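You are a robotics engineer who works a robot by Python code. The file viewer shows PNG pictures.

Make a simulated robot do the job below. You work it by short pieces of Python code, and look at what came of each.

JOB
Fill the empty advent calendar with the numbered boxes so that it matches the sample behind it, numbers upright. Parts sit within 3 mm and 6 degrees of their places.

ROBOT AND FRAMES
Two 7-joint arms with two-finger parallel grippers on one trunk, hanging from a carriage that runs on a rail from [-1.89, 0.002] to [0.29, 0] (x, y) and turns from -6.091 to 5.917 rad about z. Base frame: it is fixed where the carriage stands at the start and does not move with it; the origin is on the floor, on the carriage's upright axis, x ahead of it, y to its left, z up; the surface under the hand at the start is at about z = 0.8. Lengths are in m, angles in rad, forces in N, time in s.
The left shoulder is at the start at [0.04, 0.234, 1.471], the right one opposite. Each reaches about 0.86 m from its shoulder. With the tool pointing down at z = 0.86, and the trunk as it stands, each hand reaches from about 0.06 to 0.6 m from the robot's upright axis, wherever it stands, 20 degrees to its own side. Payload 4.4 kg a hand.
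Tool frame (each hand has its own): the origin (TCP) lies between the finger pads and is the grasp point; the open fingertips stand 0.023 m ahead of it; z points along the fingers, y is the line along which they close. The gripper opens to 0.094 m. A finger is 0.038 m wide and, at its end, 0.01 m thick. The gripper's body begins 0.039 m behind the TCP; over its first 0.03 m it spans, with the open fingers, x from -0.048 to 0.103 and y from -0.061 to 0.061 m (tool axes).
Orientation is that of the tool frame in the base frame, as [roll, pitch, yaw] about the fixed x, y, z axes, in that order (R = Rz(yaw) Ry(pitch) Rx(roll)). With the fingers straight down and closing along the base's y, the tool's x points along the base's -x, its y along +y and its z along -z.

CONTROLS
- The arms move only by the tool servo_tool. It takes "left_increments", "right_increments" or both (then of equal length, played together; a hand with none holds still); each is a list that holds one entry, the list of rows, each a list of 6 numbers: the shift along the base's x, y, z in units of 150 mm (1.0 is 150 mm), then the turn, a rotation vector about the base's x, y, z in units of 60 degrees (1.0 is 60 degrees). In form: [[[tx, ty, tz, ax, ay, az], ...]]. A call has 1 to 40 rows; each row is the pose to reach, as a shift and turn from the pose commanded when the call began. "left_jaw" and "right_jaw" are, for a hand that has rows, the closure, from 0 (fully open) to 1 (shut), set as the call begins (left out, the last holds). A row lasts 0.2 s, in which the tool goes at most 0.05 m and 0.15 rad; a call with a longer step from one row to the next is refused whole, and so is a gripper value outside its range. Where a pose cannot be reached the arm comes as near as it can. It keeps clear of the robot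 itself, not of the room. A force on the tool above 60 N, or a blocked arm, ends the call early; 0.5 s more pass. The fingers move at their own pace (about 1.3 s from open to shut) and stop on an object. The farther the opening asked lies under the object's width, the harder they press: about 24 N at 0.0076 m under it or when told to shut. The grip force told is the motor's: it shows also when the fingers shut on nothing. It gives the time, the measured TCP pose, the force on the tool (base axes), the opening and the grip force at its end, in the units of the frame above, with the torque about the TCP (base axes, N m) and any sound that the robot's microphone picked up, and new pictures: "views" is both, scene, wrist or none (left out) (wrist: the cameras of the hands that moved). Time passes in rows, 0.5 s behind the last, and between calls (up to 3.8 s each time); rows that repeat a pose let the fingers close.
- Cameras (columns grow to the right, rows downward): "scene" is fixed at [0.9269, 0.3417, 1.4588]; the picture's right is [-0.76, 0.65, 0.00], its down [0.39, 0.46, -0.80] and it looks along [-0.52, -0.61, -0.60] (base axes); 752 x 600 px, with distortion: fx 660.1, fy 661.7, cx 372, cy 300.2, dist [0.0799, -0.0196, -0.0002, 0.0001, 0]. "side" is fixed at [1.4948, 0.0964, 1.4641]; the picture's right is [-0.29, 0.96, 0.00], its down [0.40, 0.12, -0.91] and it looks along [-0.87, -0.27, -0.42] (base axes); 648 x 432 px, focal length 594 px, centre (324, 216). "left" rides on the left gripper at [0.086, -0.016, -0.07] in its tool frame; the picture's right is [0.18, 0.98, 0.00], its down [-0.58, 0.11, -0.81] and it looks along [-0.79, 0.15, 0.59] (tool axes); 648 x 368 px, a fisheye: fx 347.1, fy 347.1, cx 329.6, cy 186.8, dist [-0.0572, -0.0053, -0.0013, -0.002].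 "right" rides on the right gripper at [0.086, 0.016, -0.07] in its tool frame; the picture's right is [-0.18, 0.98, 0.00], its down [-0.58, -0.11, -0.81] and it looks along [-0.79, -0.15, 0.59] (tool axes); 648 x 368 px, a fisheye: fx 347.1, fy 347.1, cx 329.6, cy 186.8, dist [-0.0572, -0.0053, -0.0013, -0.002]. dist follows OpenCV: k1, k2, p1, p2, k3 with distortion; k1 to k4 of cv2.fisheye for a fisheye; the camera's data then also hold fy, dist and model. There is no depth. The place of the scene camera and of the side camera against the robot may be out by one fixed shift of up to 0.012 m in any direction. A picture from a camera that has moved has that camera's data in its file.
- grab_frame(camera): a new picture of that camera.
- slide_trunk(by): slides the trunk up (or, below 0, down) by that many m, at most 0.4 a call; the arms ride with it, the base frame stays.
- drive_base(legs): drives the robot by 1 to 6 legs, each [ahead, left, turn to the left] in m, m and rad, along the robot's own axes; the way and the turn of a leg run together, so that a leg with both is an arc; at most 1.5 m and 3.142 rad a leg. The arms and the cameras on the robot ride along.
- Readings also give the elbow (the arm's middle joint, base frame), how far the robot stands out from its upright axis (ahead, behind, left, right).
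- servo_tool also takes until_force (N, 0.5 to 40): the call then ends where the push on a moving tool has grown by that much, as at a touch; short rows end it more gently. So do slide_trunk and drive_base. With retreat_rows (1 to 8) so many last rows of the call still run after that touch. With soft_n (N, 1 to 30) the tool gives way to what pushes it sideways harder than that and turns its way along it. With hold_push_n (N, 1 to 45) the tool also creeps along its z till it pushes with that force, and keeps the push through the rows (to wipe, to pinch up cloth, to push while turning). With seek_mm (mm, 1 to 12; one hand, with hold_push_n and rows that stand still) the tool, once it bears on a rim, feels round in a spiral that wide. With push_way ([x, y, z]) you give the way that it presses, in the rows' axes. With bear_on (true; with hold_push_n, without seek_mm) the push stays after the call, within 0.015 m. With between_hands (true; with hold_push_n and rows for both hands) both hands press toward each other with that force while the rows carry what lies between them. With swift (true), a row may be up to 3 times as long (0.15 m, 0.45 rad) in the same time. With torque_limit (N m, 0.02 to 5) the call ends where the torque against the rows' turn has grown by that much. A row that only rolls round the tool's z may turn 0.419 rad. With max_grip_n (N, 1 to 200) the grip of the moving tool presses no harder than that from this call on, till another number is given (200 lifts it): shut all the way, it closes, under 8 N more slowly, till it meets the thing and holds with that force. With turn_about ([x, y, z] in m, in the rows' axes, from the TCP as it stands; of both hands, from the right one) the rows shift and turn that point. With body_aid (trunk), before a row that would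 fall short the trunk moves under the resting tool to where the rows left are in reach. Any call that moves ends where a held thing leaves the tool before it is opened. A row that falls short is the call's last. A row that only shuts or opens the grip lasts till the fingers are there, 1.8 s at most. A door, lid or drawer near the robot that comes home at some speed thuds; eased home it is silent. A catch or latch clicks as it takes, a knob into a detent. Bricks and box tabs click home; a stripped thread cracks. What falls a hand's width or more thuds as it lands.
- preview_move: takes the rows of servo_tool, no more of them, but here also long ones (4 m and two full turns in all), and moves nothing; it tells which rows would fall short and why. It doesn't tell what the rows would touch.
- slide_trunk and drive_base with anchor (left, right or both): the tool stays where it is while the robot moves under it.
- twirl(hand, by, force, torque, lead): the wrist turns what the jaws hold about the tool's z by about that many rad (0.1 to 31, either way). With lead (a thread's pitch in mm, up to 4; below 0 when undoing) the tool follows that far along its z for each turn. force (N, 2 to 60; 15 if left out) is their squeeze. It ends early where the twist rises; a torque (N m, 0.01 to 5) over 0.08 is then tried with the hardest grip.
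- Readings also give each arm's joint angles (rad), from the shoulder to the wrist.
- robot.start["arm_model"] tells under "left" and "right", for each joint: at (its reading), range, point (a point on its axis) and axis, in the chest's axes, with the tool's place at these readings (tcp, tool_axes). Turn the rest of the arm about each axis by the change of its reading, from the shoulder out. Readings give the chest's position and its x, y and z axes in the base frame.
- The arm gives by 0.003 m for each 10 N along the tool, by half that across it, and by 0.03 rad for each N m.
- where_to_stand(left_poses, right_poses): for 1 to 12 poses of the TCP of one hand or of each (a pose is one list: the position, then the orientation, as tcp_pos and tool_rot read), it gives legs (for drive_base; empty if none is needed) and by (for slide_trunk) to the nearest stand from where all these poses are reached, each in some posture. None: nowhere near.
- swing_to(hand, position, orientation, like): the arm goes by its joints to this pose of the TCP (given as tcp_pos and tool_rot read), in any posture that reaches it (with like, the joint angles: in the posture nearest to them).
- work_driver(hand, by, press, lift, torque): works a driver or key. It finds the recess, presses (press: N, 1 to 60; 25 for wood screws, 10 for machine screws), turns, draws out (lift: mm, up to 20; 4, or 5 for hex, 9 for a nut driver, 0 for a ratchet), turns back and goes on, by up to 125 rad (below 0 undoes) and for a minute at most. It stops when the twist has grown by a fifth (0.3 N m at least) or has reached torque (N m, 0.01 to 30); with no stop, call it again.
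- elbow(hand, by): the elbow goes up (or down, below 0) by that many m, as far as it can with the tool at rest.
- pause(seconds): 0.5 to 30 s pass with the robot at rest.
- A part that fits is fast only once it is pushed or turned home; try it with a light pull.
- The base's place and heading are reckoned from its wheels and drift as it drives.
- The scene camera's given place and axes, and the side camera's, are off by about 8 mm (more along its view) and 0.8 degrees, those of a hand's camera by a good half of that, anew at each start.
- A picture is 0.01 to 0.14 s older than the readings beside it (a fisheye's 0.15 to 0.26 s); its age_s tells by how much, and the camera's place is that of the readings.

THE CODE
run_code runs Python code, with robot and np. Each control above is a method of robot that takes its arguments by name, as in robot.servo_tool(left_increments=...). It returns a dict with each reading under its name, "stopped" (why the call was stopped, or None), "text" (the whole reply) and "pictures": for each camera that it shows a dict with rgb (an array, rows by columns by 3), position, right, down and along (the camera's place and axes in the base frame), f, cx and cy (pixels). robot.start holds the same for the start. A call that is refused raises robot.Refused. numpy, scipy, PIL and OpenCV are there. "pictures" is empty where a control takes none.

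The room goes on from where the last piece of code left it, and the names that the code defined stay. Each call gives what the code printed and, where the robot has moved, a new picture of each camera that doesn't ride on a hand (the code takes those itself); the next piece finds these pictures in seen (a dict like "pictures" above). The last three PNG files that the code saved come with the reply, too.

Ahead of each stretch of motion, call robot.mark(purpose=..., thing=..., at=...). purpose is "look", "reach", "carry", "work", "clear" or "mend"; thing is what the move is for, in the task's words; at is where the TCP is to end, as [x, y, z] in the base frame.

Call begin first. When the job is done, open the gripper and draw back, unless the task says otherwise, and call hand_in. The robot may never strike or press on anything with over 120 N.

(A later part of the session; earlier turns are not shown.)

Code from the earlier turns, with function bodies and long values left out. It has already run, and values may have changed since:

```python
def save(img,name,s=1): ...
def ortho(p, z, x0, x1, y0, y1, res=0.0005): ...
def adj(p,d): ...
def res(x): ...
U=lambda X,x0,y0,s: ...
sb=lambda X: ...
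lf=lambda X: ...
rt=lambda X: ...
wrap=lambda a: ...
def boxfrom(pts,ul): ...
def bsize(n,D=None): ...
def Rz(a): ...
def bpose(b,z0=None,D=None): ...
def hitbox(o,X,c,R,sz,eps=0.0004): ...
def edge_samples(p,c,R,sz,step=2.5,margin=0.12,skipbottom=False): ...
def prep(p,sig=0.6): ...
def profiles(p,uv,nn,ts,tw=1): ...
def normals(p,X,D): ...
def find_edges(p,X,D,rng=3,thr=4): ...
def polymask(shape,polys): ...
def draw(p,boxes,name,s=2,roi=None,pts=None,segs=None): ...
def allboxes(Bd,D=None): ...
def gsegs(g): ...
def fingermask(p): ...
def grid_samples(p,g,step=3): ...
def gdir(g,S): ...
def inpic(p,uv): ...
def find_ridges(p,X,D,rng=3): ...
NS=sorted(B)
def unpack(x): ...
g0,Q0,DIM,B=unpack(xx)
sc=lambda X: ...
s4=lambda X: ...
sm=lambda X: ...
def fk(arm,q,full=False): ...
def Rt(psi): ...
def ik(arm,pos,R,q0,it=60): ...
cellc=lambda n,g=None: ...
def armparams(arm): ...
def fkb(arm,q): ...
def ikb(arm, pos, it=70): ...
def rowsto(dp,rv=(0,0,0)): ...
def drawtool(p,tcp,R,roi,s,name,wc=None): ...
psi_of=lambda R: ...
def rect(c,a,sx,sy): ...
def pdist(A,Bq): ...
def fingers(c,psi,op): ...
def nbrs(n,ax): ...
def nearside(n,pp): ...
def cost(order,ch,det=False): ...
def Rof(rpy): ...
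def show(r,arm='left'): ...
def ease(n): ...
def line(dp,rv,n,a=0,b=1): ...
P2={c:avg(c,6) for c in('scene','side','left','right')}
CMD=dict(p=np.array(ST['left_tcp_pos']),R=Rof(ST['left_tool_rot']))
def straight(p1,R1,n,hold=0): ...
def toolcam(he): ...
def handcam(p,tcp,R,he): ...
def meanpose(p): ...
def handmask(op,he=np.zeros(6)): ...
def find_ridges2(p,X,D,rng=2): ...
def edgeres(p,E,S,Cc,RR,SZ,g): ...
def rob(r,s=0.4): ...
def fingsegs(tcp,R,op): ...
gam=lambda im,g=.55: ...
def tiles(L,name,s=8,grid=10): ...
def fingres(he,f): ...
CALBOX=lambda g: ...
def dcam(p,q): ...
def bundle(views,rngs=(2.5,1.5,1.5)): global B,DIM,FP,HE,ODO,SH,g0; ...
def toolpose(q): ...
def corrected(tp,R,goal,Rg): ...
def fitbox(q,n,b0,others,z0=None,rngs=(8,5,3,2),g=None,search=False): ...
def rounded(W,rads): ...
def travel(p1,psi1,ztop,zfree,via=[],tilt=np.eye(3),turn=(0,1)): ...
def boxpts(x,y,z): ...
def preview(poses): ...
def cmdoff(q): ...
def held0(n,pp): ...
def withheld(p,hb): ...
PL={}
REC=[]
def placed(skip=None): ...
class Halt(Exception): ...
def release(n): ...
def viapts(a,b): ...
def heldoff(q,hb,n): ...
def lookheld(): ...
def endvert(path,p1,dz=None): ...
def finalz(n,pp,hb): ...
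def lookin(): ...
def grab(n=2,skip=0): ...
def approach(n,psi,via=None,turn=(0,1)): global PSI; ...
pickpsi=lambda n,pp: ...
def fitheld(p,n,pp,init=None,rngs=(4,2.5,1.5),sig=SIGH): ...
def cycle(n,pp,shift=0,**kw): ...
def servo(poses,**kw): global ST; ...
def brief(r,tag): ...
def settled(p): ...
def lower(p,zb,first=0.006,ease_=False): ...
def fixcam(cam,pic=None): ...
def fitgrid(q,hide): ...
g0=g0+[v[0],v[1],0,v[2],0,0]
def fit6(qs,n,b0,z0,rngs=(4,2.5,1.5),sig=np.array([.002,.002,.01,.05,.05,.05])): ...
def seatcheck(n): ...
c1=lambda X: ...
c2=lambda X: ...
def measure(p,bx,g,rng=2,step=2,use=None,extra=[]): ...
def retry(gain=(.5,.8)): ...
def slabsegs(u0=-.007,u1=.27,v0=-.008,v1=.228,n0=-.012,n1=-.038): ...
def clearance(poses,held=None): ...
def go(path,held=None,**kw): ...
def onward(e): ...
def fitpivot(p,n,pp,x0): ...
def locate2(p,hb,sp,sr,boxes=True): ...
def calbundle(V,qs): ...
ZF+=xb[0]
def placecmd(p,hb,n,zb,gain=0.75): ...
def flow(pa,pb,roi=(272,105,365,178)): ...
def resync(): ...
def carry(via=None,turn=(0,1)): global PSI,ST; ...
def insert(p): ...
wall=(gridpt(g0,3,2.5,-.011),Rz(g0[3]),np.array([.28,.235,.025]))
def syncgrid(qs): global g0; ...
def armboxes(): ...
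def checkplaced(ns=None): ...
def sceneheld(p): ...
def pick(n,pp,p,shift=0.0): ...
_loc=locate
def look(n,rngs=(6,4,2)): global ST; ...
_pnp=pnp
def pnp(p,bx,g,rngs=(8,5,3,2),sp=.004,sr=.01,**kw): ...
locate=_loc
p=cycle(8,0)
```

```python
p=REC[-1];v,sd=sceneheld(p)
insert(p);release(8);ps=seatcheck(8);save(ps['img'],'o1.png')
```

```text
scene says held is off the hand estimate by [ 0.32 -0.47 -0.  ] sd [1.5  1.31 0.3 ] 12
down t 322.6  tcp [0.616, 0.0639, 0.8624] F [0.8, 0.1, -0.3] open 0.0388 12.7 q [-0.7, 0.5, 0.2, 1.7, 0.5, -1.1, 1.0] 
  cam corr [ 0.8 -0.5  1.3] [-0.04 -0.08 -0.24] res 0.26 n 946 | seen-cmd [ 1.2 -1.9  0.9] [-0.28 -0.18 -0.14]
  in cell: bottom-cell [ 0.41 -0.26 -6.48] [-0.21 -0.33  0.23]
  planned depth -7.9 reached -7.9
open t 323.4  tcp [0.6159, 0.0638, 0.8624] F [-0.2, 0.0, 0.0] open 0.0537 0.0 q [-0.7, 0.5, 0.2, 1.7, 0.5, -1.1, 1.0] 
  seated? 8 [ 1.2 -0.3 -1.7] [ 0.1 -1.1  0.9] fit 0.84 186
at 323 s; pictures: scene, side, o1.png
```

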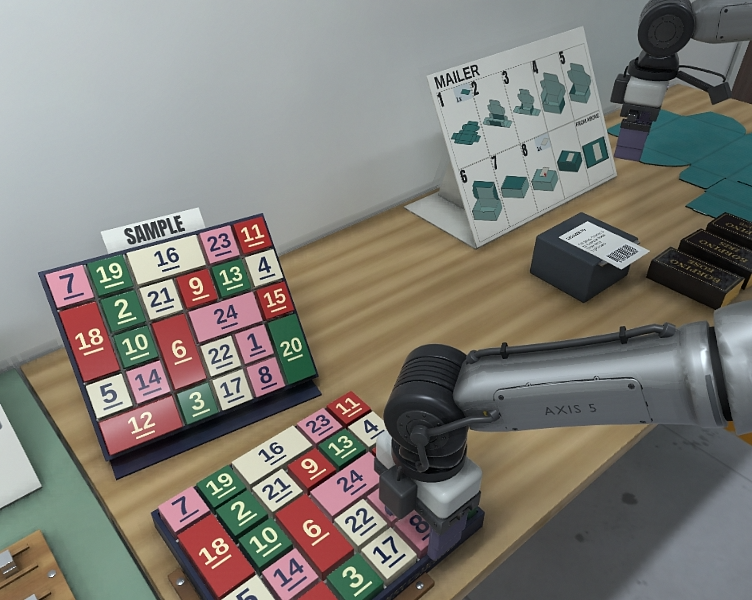

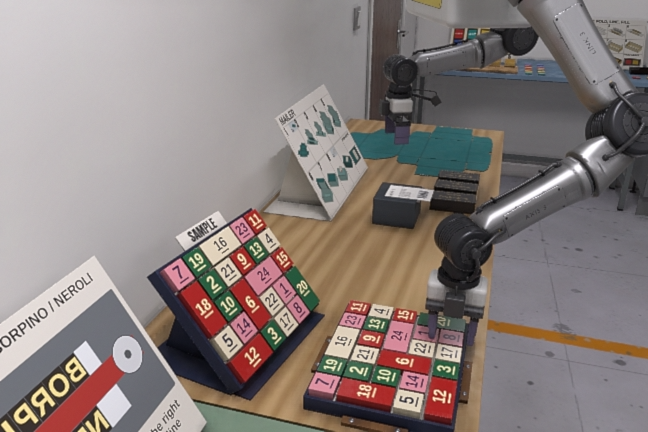

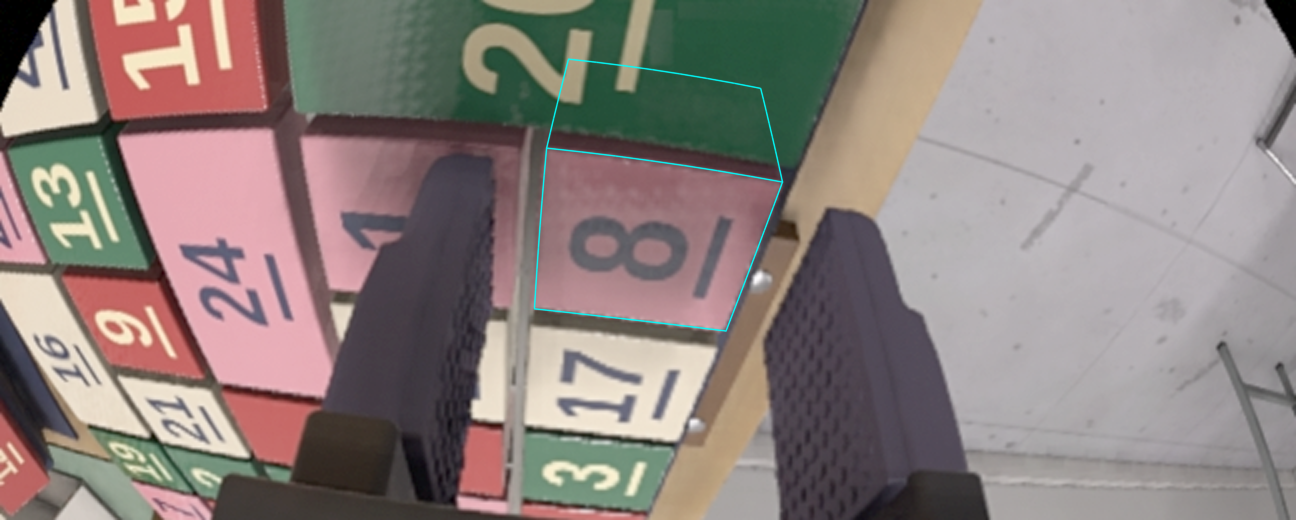

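```python
goal=np.array([0.44,-0.02,0.96]);a=CMD['p']
P=rounded([a,a+[0,0,.07],goal],[(.045,.07)]);S=np.r_[0,np.cumsum(np.linalg.norm(np.diff(P,axis=0),axis=1))]
path=[(np.array([np.interp(s*S[-1],S,P[:,k]) for k in range(3)]),CMD['R']) for s in ease(8)]
robot.mark(purpose='clear',thing='advent calendar',at=[float(v) for v in goal])
r=go(path,left_jaw=0.0);brief(r,'clear')
qs=checkplaced();qd=fixcam('side');ph=grab(4);qh=locate(ph)
for n in NS:
    e,a_,fr,k,bx=fit6([qs,qd,qh],n,PL[n],ZF,rngs=(2,1.5),sig=np.array([.003,.003,.005,.03,.03,.05]))
    print(n,(e*1e3).round(1),a_.round(1),'%.2f %d'%(fr,k))
zt=ZF+DIM['h']
o1=ortho(qs,zt,0.535,0.835,-0.155,0.10,0.0004);o2=ortho(qd,zt,0.535,0.835,-0.155,0.10,0.0004)
save(np.hstack([o1,o2]),'final.png');save(ph['rgb'],'l.png',2)
```

```text
clear t 325.5  tcp [0.4401, -0.0214, 0.9607] F [-0.6, -0.3, -0.1] open 0.0938 0.0 q [-0.7, 0.2, -0.1, 2.2, 0.1, -1.5, 1.3] 
  calendar shift [0. 0.] -0.0 1694 0
  placed 8 [-0.6 -0.2] 0.6 fit 0.97 76
  cam corr [ 1.4 -0.5  0.1] [ 0.02  0.04 -0.11] res 0.24 n 821 | seen-cmd [ 1.2 -1.4  1.1] [-0.18 -0.11 -0.03]
1 [ 0.4  0.7 -0. ] [0.1 0.  0. ] 0.94 175
2 [-0.3 -0.9 -0.4] [-0.3 -0.4  0.5] 0.92 130
3 [-0.5 -0.1 -0.4] [-0.6 -1.1  0.1] 0.92 142
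4 [ 0.6 -0.4  0. ] [-0.3 -0.3  0.4] 0.97 178
5 [-0.4 -1.1 -0.6] [-0.2  0.6  0. ] 0.99 87
6 [-0.7 -0.5  0.2] [ 0.   0.5 -0.4] 0.82 267
7 [-1.   0.5 -0.1] [-0.   0.8 -0.1] 0.97 122
8 [-0.5 -0.3  0. ] [-0.3 -0.1  0.5] 0.98 177
9 [-1.1  0.2 -0. ] [-0.2  0.4 -0.1] 0.93 169
10 [-1.1 -0.4 -0.6] [ 0.   0.1 -0.1] 0.88 142
11 [-0.6  0.2 -0.2] [ 0.4 -0.5  0.3] 0.87 110
12 [-0.7  0.5 -0.4] [-0.5  0.8 -0.1] 0.98 115
13 [-1.  -0.6  0.3] [-0.2  0.7 -0.3] 0.96 165
14 [-0.   0.5 -0. ] [ 0.2 -0.2 -0.2] 0.98 148
15 [ 0.3 -0.2 -0.1] [-0.1 -0.2  0.6] 0.89 175
16 [-0.3  0.  -0. ] [-0.2  0.   0.1] 0.98 210
17 [0.3 0.1 0. ] [-0.1 -0.  -0.1] 0.97 177
18 [-1.2  0.1 -0.5] [-0.4  1.1  0.1] 0.95 186
19 [-1.4 -1.3 -2.9] [ 0.1  0.5 -0.4] 0.87 127
20 [ 0.8  0.6 -0.1] [-0.3 -0.2  0.1] 0.91 297
21 [ 0.3  0.3 -0.1] [-0.2  0.   0.9] 0.97 163
22 [ 0.2 -0.  -0.1] [-0.   0.1  0.5] 0.98 173
23 [-0.3  0.5  0. ] [-0.1  0.  -0.2] 0.94 120
24 [-0.6  0.3  0. ] [-0.1  0.1  0.5] 0.94 246
at 325 s; pictures: scene, side, final.png, l.png
```

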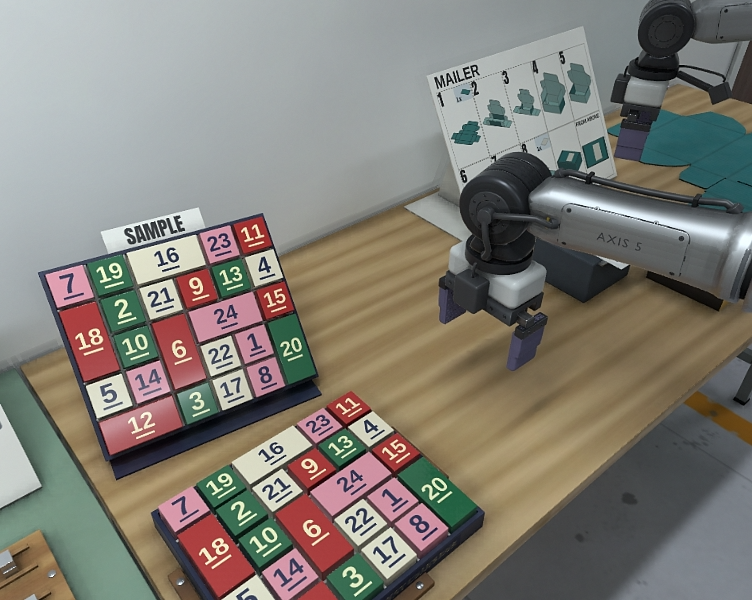

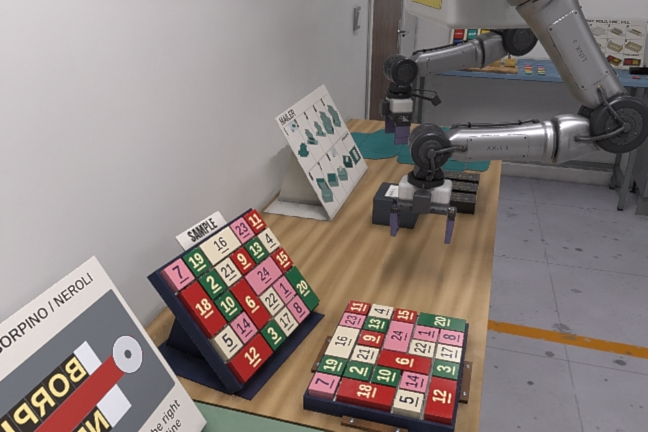

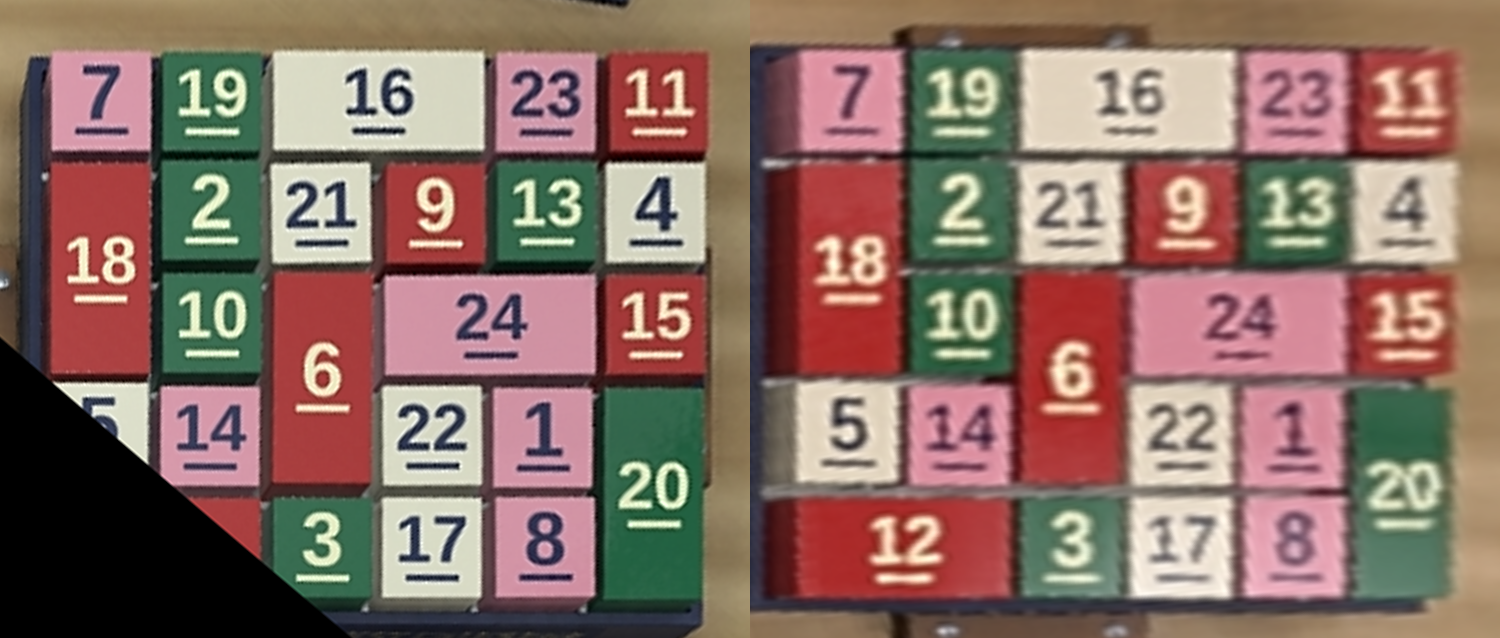

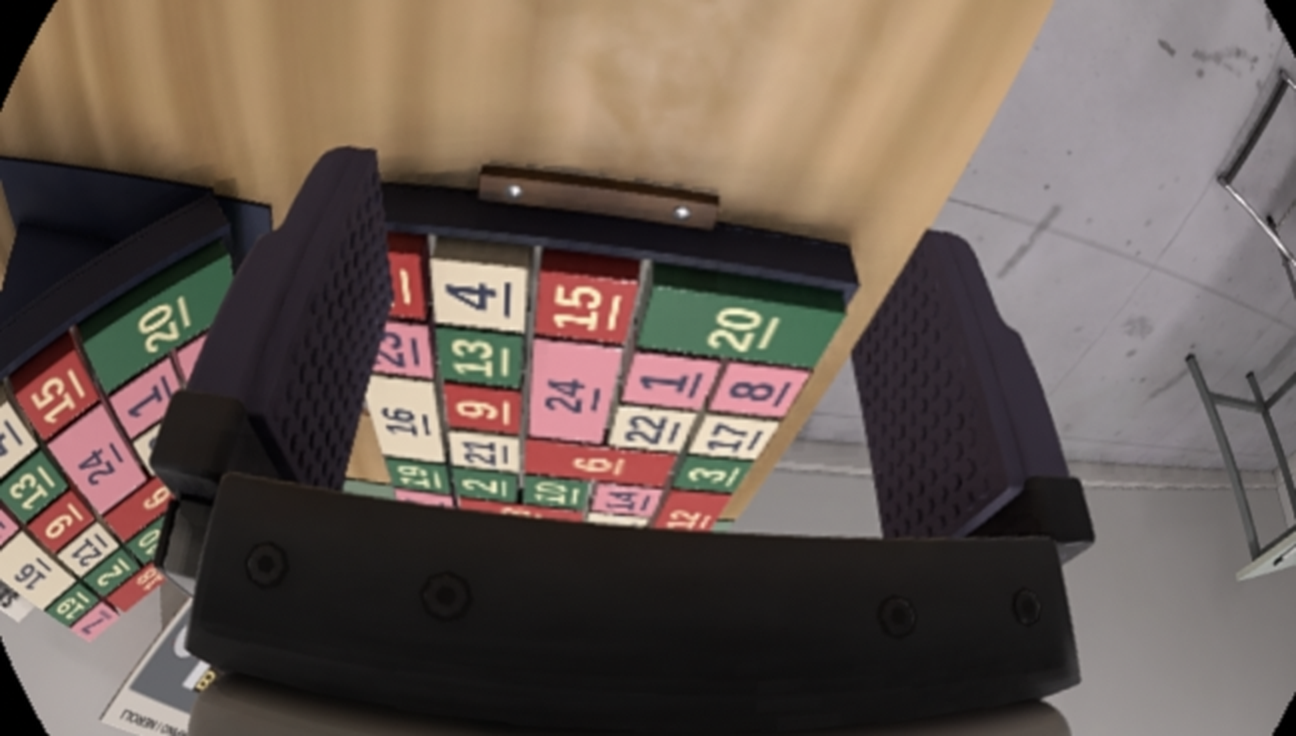

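```python
for nm,q in(('scene',qs),('side',qd)):
    b,fr,k=fitbox(q,19,PL[19],placed(19)+[wall],z0=ZF,rngs=(1.5,1.5));print(nm,((b[:2]-cellc(19)[:2])*1e3).round(1),round(np.degrees(b[2]-g0[3]),1),fr,k)
a=[r_ for r_ in REC if 19 in r_['state'][1] and .69<r_['tcp'][0]<.72][-1];e,a_,fr,k,bx=fit6([qs,a['cam']],19,PL[19],ZF,rngs=(2,1.5),sig=np.array([.003,.003,.005,.03,.03,.05]));print((e*1e3).round(1),a_.round(1),fr,k)
save(np.clip(128+2*(qs['rgb'].astype(int)-P2['scene']['rgb']),0,255),'d.png',1.5)
```

```text
scene [-0.5  0.7] -0.1 0.9558823529411765 68
side [-1.6  0.1] 0.7 0.6341463414634146 41
[-0.2  1.4  0.5] [ 0.8 -0.2 -0.2] 0.9719626168224299 107
at 325 s; pictures: d.png
```

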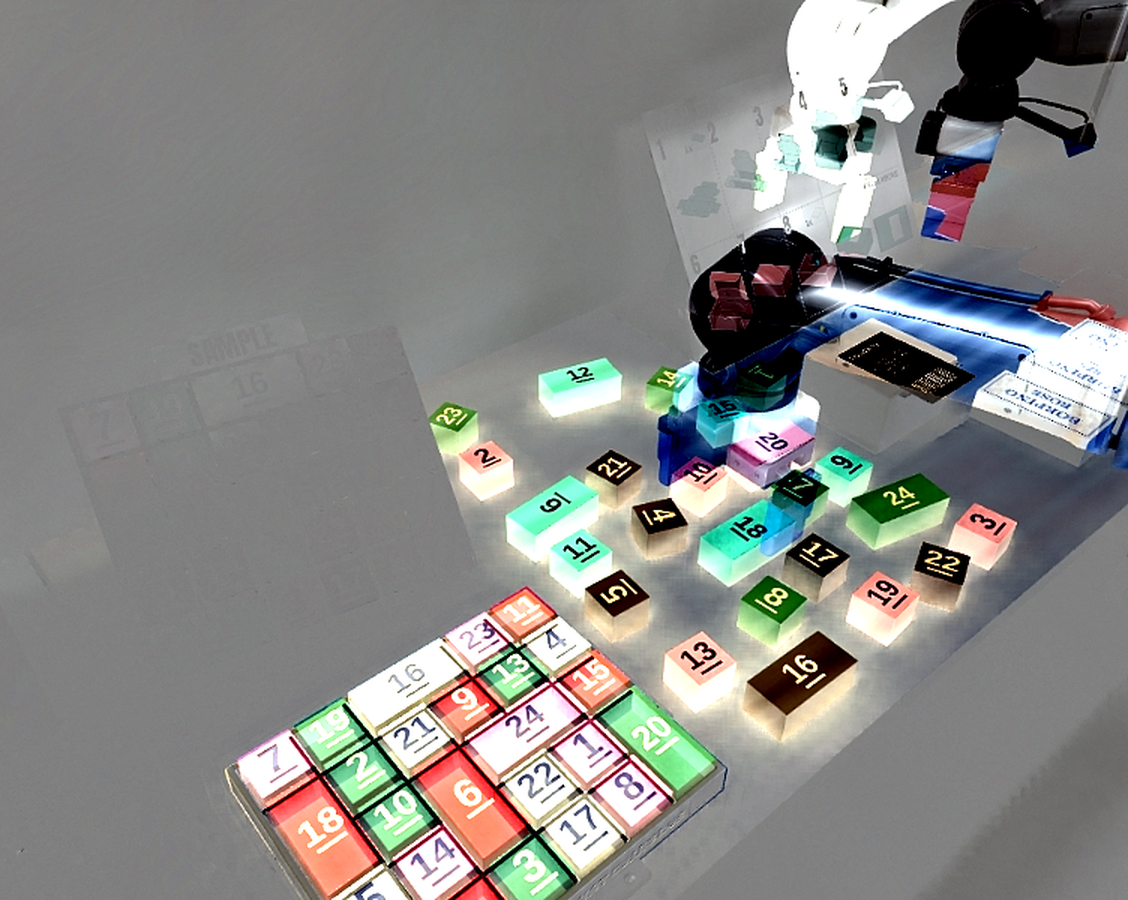

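Request:
hand_in()

```text
Handed in.
```

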